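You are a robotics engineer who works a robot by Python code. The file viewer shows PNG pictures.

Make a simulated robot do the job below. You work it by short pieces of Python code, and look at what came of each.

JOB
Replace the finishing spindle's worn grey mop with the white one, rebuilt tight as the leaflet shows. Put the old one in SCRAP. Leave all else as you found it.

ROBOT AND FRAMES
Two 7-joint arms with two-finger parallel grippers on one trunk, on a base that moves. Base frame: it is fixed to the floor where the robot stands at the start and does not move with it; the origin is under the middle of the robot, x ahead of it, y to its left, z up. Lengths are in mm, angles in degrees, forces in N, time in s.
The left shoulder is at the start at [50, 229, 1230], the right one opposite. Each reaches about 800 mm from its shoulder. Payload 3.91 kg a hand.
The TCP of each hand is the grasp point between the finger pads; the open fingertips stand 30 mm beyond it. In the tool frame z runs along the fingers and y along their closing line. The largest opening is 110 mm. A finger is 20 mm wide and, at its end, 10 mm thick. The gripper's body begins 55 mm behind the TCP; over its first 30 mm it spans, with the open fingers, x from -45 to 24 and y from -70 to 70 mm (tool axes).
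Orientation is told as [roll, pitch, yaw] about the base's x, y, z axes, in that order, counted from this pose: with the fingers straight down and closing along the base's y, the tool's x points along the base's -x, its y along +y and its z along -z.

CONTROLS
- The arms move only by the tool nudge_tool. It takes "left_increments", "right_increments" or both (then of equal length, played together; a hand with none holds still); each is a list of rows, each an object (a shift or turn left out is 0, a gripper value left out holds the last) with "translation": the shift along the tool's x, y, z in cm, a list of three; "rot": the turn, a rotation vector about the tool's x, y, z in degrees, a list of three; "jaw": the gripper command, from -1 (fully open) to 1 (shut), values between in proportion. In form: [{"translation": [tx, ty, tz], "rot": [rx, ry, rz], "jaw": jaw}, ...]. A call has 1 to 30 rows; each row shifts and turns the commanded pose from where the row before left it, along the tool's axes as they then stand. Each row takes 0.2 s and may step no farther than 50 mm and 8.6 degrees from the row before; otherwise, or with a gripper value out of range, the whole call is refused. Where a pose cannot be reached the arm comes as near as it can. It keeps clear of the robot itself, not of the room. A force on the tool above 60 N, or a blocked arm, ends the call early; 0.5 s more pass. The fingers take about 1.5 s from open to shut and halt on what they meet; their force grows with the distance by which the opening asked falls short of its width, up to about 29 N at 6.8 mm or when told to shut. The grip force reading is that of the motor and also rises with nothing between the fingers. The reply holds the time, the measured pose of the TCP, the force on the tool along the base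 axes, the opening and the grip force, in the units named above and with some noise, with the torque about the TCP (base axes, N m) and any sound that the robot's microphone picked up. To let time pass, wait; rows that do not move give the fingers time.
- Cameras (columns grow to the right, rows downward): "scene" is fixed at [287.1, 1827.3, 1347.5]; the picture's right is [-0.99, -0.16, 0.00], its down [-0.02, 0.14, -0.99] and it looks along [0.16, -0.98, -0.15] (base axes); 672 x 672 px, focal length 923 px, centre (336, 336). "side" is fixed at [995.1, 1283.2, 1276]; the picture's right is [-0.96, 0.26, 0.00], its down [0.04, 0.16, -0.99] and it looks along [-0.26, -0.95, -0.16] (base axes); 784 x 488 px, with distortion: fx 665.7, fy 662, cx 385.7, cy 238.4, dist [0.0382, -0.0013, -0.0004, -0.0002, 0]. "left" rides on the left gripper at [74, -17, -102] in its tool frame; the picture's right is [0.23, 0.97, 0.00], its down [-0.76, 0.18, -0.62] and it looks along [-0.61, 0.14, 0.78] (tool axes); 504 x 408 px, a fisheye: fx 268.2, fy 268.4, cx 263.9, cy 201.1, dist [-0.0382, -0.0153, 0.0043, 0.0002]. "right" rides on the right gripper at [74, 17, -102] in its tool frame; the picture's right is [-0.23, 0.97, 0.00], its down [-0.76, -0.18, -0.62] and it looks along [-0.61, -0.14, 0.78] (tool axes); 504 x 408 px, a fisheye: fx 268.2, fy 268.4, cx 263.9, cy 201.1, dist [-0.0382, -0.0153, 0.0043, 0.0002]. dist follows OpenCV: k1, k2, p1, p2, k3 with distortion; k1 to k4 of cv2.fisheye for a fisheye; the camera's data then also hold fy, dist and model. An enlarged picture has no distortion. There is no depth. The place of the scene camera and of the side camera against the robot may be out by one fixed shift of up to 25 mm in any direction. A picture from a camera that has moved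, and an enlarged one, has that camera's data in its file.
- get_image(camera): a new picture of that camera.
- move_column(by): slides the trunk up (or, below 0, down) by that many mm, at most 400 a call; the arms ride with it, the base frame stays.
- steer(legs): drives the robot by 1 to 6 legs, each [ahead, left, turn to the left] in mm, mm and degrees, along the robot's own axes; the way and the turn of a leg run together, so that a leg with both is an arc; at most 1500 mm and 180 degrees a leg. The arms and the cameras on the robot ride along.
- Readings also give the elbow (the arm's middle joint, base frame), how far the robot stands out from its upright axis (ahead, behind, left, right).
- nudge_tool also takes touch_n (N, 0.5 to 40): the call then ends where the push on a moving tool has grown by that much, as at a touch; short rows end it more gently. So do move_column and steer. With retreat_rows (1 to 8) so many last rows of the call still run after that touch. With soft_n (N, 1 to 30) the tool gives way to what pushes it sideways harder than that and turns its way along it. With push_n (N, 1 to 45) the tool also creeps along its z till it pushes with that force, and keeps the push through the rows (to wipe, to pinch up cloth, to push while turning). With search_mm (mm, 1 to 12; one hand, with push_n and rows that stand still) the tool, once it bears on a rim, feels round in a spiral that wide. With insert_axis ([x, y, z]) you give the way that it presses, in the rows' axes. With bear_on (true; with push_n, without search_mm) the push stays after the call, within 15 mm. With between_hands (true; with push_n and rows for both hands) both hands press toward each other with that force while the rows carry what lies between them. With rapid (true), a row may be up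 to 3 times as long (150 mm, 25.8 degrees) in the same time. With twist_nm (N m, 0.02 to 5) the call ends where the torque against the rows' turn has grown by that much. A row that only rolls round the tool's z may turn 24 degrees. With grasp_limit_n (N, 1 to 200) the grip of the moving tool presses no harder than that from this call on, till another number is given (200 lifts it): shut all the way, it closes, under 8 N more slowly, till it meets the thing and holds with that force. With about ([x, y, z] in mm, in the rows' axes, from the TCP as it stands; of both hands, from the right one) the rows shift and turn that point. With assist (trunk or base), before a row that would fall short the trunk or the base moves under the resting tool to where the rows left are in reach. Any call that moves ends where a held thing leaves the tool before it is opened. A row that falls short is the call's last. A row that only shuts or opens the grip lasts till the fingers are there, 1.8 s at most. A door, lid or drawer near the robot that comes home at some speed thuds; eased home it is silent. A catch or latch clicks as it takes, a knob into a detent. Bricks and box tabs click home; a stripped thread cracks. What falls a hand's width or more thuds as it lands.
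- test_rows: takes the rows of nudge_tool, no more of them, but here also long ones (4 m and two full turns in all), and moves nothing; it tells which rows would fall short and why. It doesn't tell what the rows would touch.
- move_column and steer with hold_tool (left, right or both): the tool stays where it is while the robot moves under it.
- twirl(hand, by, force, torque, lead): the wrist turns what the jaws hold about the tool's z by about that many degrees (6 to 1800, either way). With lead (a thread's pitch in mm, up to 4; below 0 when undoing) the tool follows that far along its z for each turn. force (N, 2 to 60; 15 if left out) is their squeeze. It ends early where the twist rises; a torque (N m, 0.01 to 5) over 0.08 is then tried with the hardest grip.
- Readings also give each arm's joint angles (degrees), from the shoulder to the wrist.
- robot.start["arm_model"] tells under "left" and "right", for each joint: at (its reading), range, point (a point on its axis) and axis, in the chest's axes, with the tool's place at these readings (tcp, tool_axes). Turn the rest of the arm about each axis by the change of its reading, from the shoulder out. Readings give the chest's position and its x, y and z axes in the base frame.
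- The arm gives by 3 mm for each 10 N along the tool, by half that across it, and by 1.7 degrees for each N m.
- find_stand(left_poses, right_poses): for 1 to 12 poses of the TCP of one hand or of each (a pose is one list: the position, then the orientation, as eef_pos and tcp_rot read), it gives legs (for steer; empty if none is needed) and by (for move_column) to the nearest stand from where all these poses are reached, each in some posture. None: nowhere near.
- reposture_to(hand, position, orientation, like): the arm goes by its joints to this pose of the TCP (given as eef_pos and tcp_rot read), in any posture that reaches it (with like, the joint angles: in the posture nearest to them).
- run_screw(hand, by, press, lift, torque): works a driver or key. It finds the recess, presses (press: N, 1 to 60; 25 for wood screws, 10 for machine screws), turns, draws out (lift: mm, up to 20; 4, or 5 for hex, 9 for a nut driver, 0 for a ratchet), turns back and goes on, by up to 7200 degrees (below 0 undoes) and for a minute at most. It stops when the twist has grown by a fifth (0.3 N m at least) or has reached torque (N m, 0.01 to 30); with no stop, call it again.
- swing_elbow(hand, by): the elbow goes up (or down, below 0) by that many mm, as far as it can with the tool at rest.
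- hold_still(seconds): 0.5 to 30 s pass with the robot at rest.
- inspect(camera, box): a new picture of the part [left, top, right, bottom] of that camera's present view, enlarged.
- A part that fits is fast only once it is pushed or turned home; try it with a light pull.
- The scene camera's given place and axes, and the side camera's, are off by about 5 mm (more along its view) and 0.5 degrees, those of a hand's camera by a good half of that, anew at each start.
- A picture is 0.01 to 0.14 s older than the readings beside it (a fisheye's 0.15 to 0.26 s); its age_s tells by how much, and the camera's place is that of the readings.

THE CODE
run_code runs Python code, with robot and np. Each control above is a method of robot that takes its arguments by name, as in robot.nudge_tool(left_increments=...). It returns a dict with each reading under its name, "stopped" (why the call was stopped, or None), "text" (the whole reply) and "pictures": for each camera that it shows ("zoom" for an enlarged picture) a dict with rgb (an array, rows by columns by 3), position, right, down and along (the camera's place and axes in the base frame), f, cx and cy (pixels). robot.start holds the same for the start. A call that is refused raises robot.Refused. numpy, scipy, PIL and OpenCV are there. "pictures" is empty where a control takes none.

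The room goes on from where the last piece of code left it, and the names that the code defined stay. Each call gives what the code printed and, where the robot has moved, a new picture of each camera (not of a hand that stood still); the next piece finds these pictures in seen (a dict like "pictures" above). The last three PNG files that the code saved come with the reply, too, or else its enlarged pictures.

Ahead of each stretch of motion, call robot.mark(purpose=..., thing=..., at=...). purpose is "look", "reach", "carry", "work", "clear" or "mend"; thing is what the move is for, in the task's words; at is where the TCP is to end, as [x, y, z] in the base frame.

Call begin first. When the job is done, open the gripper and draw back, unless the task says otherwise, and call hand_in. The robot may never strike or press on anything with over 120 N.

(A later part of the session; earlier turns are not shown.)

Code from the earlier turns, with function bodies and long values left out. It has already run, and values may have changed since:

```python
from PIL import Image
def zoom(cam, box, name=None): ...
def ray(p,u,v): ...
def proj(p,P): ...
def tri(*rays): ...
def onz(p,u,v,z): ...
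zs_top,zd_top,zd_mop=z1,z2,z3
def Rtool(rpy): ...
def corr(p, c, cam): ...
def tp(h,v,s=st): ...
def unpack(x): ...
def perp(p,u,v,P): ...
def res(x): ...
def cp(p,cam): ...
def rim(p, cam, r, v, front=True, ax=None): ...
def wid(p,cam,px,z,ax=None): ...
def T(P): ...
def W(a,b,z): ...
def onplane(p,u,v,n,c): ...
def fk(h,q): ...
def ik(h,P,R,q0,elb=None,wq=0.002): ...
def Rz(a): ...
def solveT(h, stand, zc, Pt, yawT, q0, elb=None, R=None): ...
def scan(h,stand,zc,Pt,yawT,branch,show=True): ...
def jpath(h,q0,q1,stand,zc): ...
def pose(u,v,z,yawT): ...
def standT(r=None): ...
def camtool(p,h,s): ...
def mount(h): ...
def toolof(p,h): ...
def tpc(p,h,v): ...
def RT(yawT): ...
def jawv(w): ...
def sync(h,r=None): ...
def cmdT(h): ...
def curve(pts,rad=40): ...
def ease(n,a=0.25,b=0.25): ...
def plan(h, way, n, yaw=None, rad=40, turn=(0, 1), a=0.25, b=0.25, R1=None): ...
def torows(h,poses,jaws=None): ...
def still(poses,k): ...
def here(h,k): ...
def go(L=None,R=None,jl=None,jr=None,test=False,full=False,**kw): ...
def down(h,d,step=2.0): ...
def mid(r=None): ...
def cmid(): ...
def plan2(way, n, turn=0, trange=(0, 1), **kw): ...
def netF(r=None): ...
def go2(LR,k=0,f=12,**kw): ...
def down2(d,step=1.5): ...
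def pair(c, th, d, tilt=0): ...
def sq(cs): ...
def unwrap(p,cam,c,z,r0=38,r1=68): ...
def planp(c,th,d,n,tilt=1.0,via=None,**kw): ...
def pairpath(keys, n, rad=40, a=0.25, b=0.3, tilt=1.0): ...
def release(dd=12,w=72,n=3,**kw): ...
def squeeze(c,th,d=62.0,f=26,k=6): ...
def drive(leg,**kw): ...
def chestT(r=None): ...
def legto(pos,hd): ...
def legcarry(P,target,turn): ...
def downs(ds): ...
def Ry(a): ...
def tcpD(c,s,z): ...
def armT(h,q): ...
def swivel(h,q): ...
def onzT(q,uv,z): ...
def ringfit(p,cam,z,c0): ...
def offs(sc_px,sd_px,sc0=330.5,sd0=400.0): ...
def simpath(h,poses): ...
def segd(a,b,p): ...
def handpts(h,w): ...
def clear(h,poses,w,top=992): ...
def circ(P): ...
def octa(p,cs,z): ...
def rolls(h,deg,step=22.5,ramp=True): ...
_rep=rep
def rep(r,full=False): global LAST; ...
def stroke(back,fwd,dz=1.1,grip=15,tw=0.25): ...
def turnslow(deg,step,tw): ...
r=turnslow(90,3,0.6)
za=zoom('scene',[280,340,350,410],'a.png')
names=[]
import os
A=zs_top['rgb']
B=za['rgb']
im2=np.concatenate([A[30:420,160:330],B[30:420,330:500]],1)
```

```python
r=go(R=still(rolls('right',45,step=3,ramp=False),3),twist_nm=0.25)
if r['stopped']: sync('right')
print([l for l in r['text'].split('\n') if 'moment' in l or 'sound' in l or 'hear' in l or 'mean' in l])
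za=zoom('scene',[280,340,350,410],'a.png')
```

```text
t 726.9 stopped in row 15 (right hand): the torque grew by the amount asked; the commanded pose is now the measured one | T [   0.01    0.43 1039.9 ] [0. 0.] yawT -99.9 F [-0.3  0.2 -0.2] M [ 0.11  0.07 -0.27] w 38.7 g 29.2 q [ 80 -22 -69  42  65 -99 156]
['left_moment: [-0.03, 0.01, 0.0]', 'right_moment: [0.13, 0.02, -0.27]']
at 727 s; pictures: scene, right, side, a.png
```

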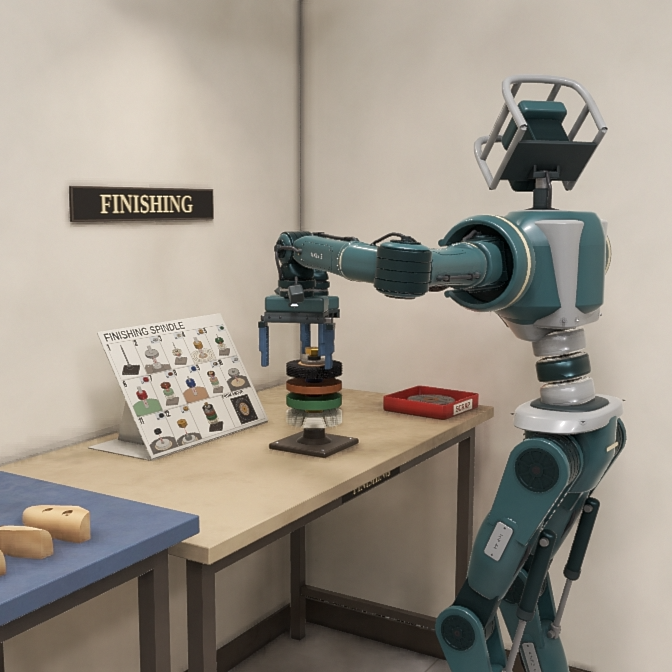

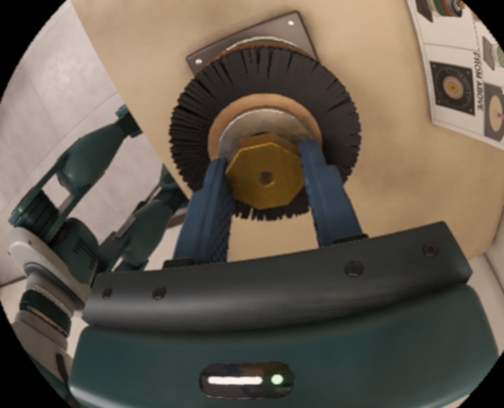

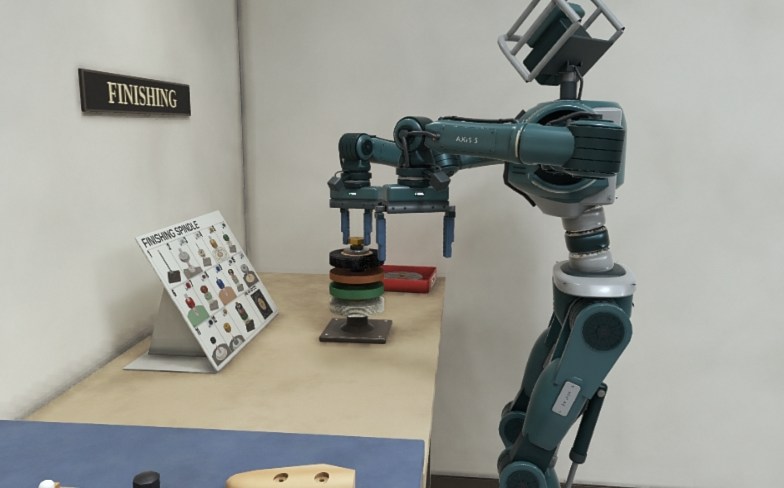

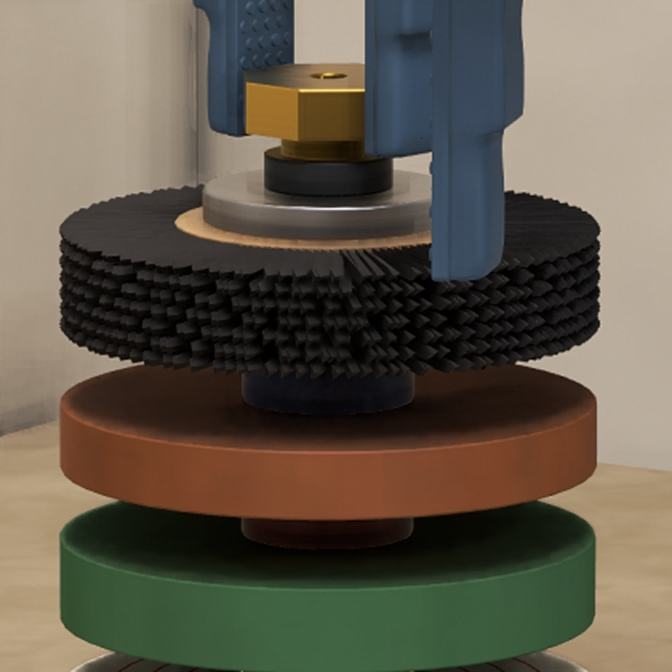

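```python
r=go(R=still(rolls('right',5,step=0.7,ramp=False),3),twist_nm=1.0)
if r['stopped']: sync('right')
print([l for l in r['text'].split('\n') if 'moment' in l or 'sound' in l or 'hear' in l or 'mean' in l or 'allow' in l])
```

```text
t 729.6 None | T [  -0.03    0.52 1039.8 ] [-0.1  0. ] yawT -103.6 F [-1.1  0.2 -0.1] M [-0.04 -0.41  0.35] w 38.7 g 29.0 q [ 80 -22 -68  42  64 -99 160]
['left_mean force: [-0.25, -0.21, 0.03]', 'left_moment: [0.0, 0.01, -0.03]', 'right_mean force: [0.55, -0.17, 0.24]', 'right_moment: [-0.19, -0.36, 0.35]', "right joints allow a turn about the tool's z of: [10.0, -330.0]"]
at 730 s; pictures: scene, right, side
```

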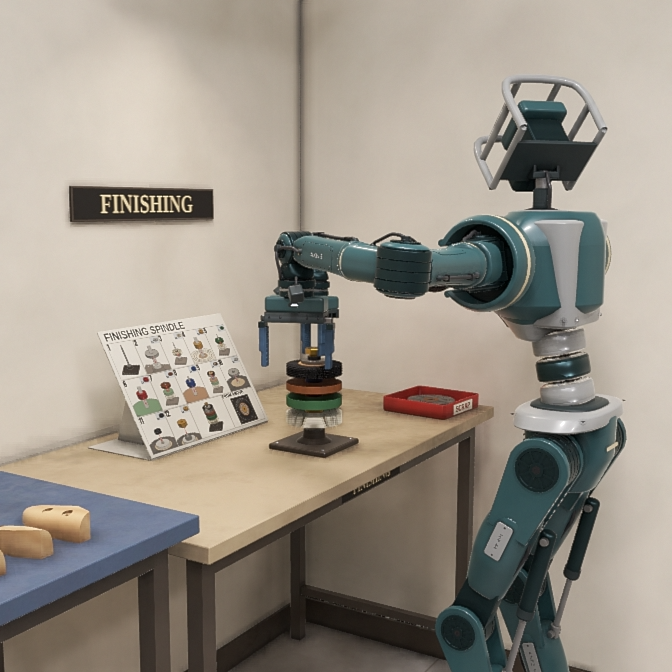

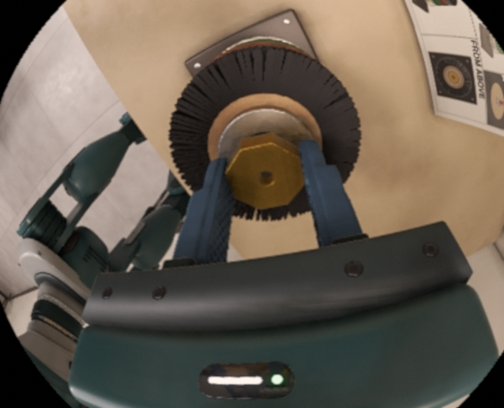

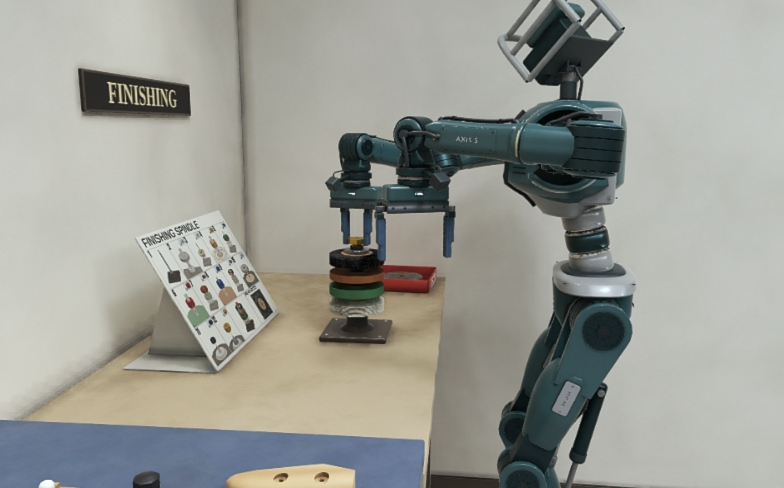

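```python
rep=_rep
robot.mark(purpose='clear',thing='brass nut',at=list(map(float,W(-150,-260,1090))))
r=go(R=here('right',1),jr={0:62}); sync('right')
c=cmdT('right')[0]
Rr=plan('right',[c+[0,0,52],(-150,-260,1095)],17,yaw=-45,rad=30,turn=(0.15,1))
print(clear('right',Rr,62))
t=go(R=Rr,test=True)
if 'every row' in t['text'] and not r['stopped']:
    r=go(R=Rr,jr={4:110})
z_end=zoom('side',[300,225,415,350],'a.png'); z_e2=zoom('scene',[255,335,375,462],'b.png'); z_e3=zoom('scene',[375,360,490,440],'c.png')
```

```text
t 730.4 stopped: None
  l T [-152.71  299.98 1070.9 ] rot [0.  0.4] yawT -70.1 F [ 0.1 -0.6  0.3] M [-0.01 -0.    0.03] w 110.2 g 0.1 q [ 81  97 -76 120  93 -94 -44] elb [-429.  416. 1241.]
  r T [   0.01    0.43 1039.8 ] rot [-0.1  0.1] yawT -104.2 F [ 0.9  1.5 -0.3] M [ 0.01 -0.03 -0.04] w 62.5 g 0.0 q [ 80 -22 -68  42  64 -99 161] elb [-179. -242. 1188.]
    left_mean force : [-0.19, -0.08, -0.11]
    right_mean force : [0.15, -0.26, 0.06]
    right joints allow a turn about the tool's z of : [10.0, -330.0]
    stops so far : 2, the hardest at 62 N
[22, 23, 30, 39, 44, 56, 70, 75, 84, 97, 113, 131, 151, 171, 188, 200, 204]
test: every row is in reach
t 734.2 stopped: None
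  l T [-152.75  300.07 1070.9 ] rot [0.  0.3] yawT -70.1 F [-0.4  0.6 -0.1] M [ 0.   -0.01 -0.01] w 110.2 g 0.0 q [ 82  97 -77 120  93 -94 -44] elb [-429.  416. 1241.]
  r T [-151.   -260.02 1097.3 ] rot [0.1 0. ] yawT -45.2 F [-0.1  0.6 -0.4] M [ 0.02  0.01 -0.02] w 109.8 g 0.1 q [ 90  39 -79 122  96 -99 125] elb [-226. -547. 1235.]
    right joints allow a turn about the tool's z of : [50.0, -290.0]
    stops so far : 2, the hardest at 62 N
at 734 s; pictures: scene, right, side, a.png, b.png, c.png
```

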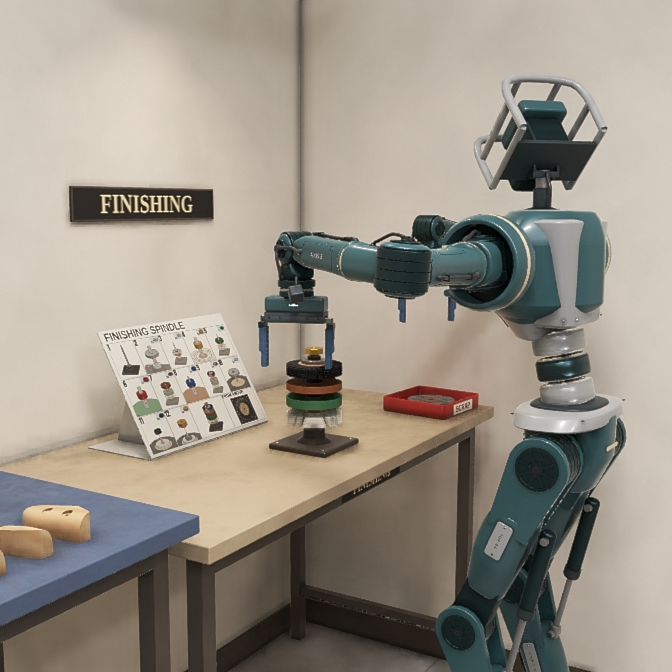

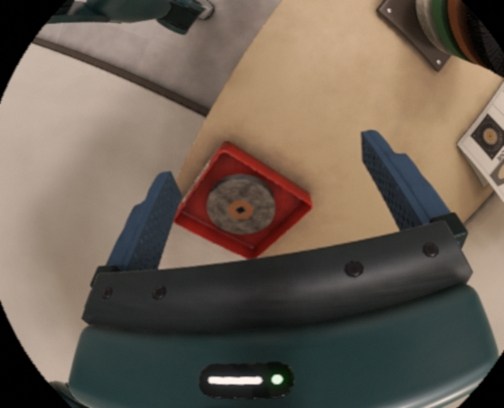

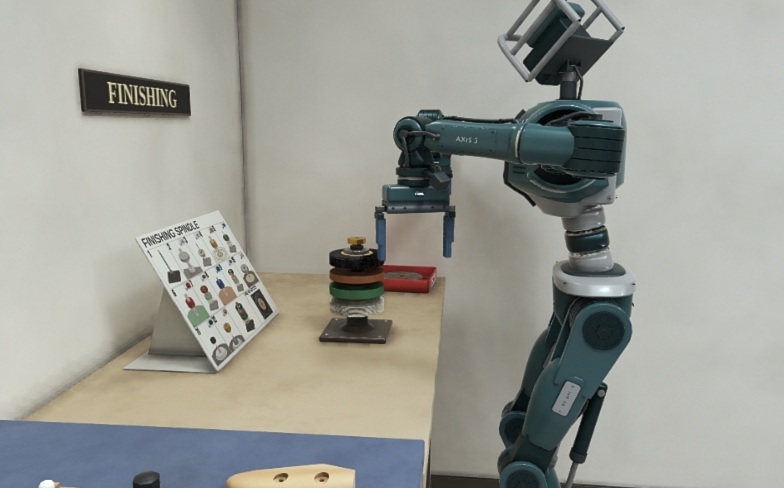

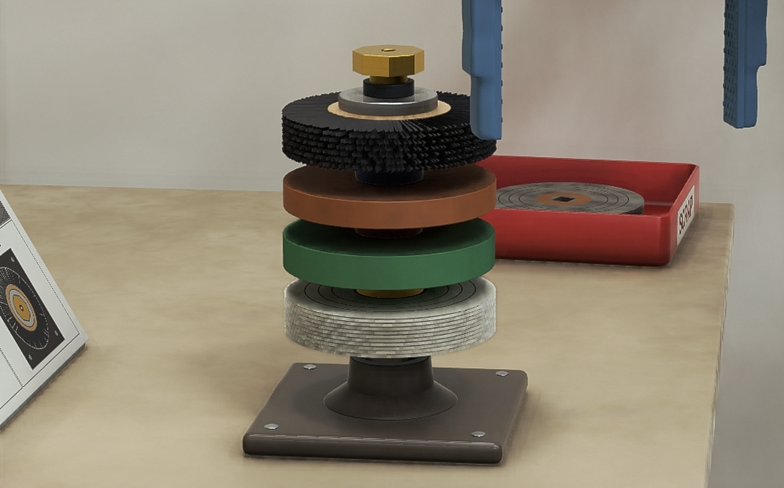

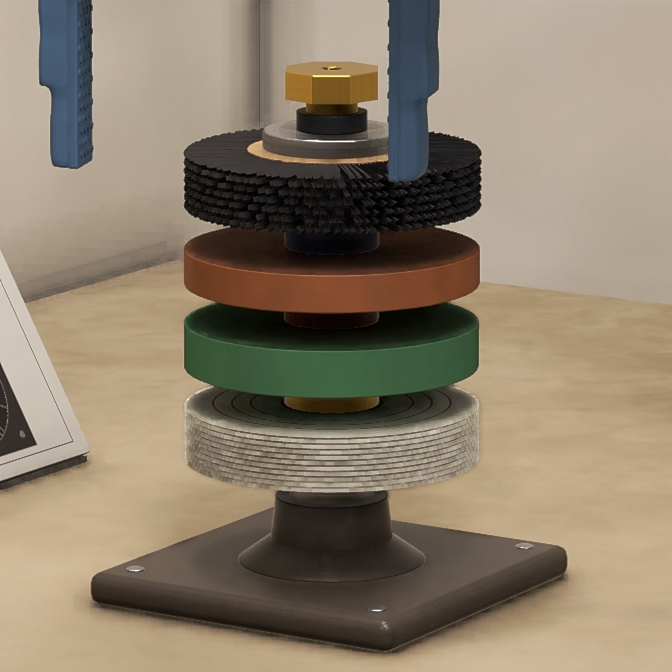

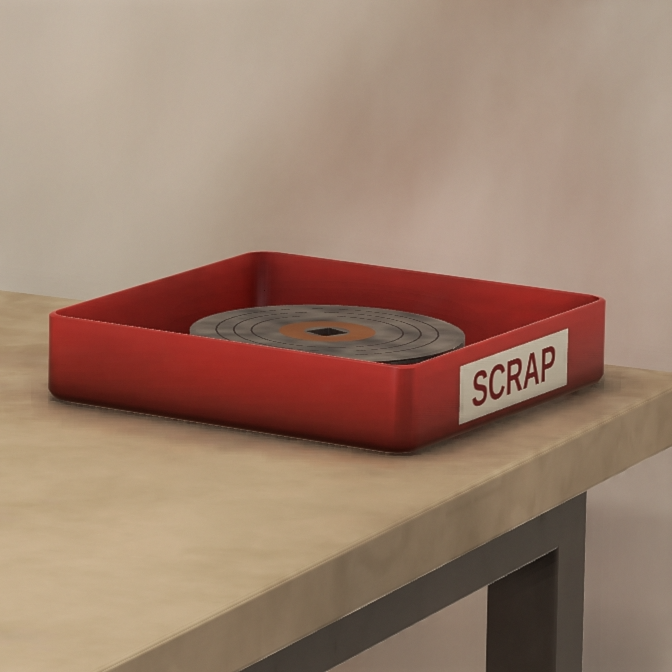

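```python
from scipy.signal import find_peaks
def edges(I):
    g=I[:,300:350].astype(float).mean((1,2)); d=np.abs(np.diff(g)); pk,_=find_peaks(d,height=5)
    return [(round(float((np.arange(p-1,p+2)*d[p-1:p+2]).sum()/d[p-1:p+2].sum()),1)) for p in pk][:14]
e1=zoom('scene',[280,340,350,410]); 
import time; time.sleep(3)
e2=zoom('scene',[280,340,350,410],'a.png')
print('orig',edges(zs_top['rgb'])); print('now1',edges(e1['rgb'])); print('now2',edges(e2['rgb']))
s0=robot.start['pictures']['scene']['rgb']; s1=robot.get_image(camera='scene')['pictures']['scene']['rgb']
d0=robot.start['pictures']['side']['rgb']; d1=robot.get_image(camera='side')['pictures']['side']['rgb']
Image.fromarray(np.concatenate([s0[280:600,0:520],s1[280:600,0:520]],0)).resize((780,960),Image.LANCZOS).save('b.png')
Image.fromarray(np.concatenate([d0[190:488,0:480],d1[190:488,0:480]],0)).resize((720,894),Image.LANCZOS).save('c.png')
```

```text
orig [61.2, 73.6, 76.3, 86.8, 89.3, 138.8, 157.8, 160.8, 192.2, 194.9, 205.2, 208.2, 210.7, 224.9]
now1 [62.9, 74.6, 77.4, 88.0, 90.9, 139.9, 156.8, 159.4, 162.2, 193.8, 196.1, 201.5, 206.2, 209.0]
now2 [62.9, 74.3, 77.4, 88.0, 90.9, 139.9, 156.8, 159.4, 162.2, 193.8, 196.1, 201.6, 206.2, 209.0]
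at 734 s; pictures: a.png, b.png, c.png
```

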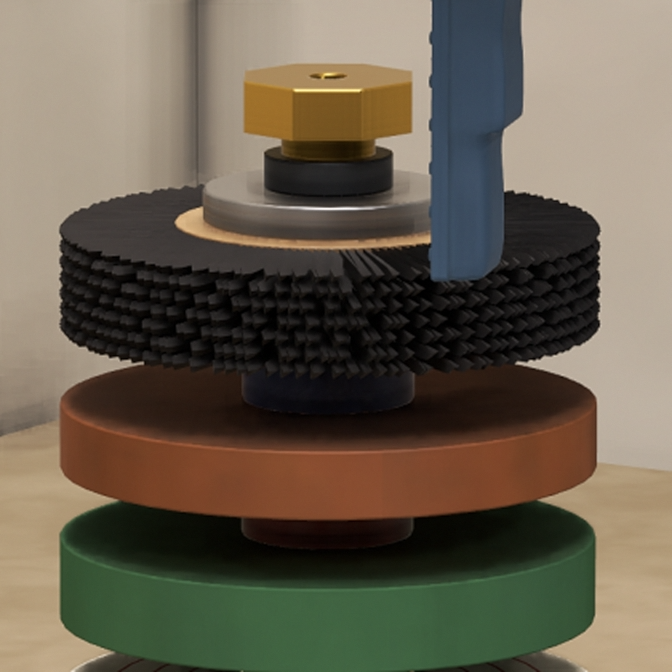

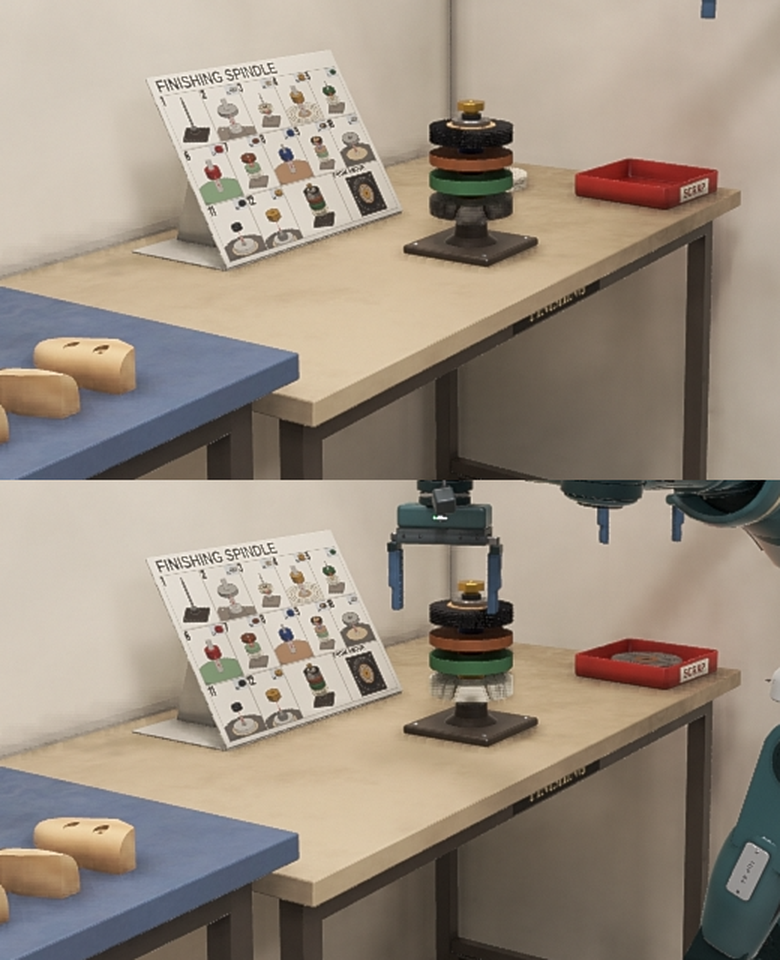

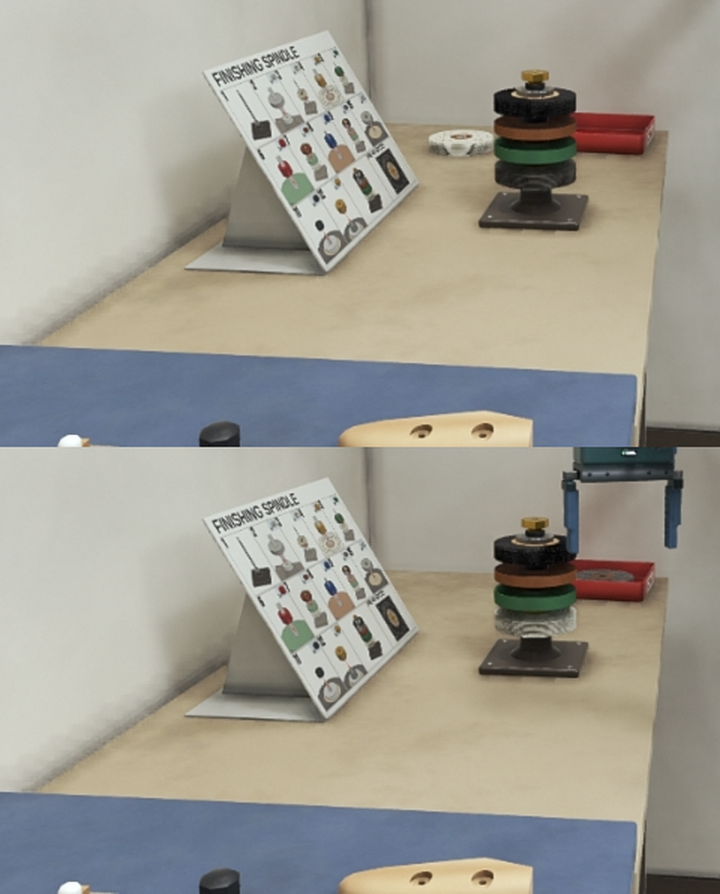

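Request:
hand_in()

```text
Handed in.
```

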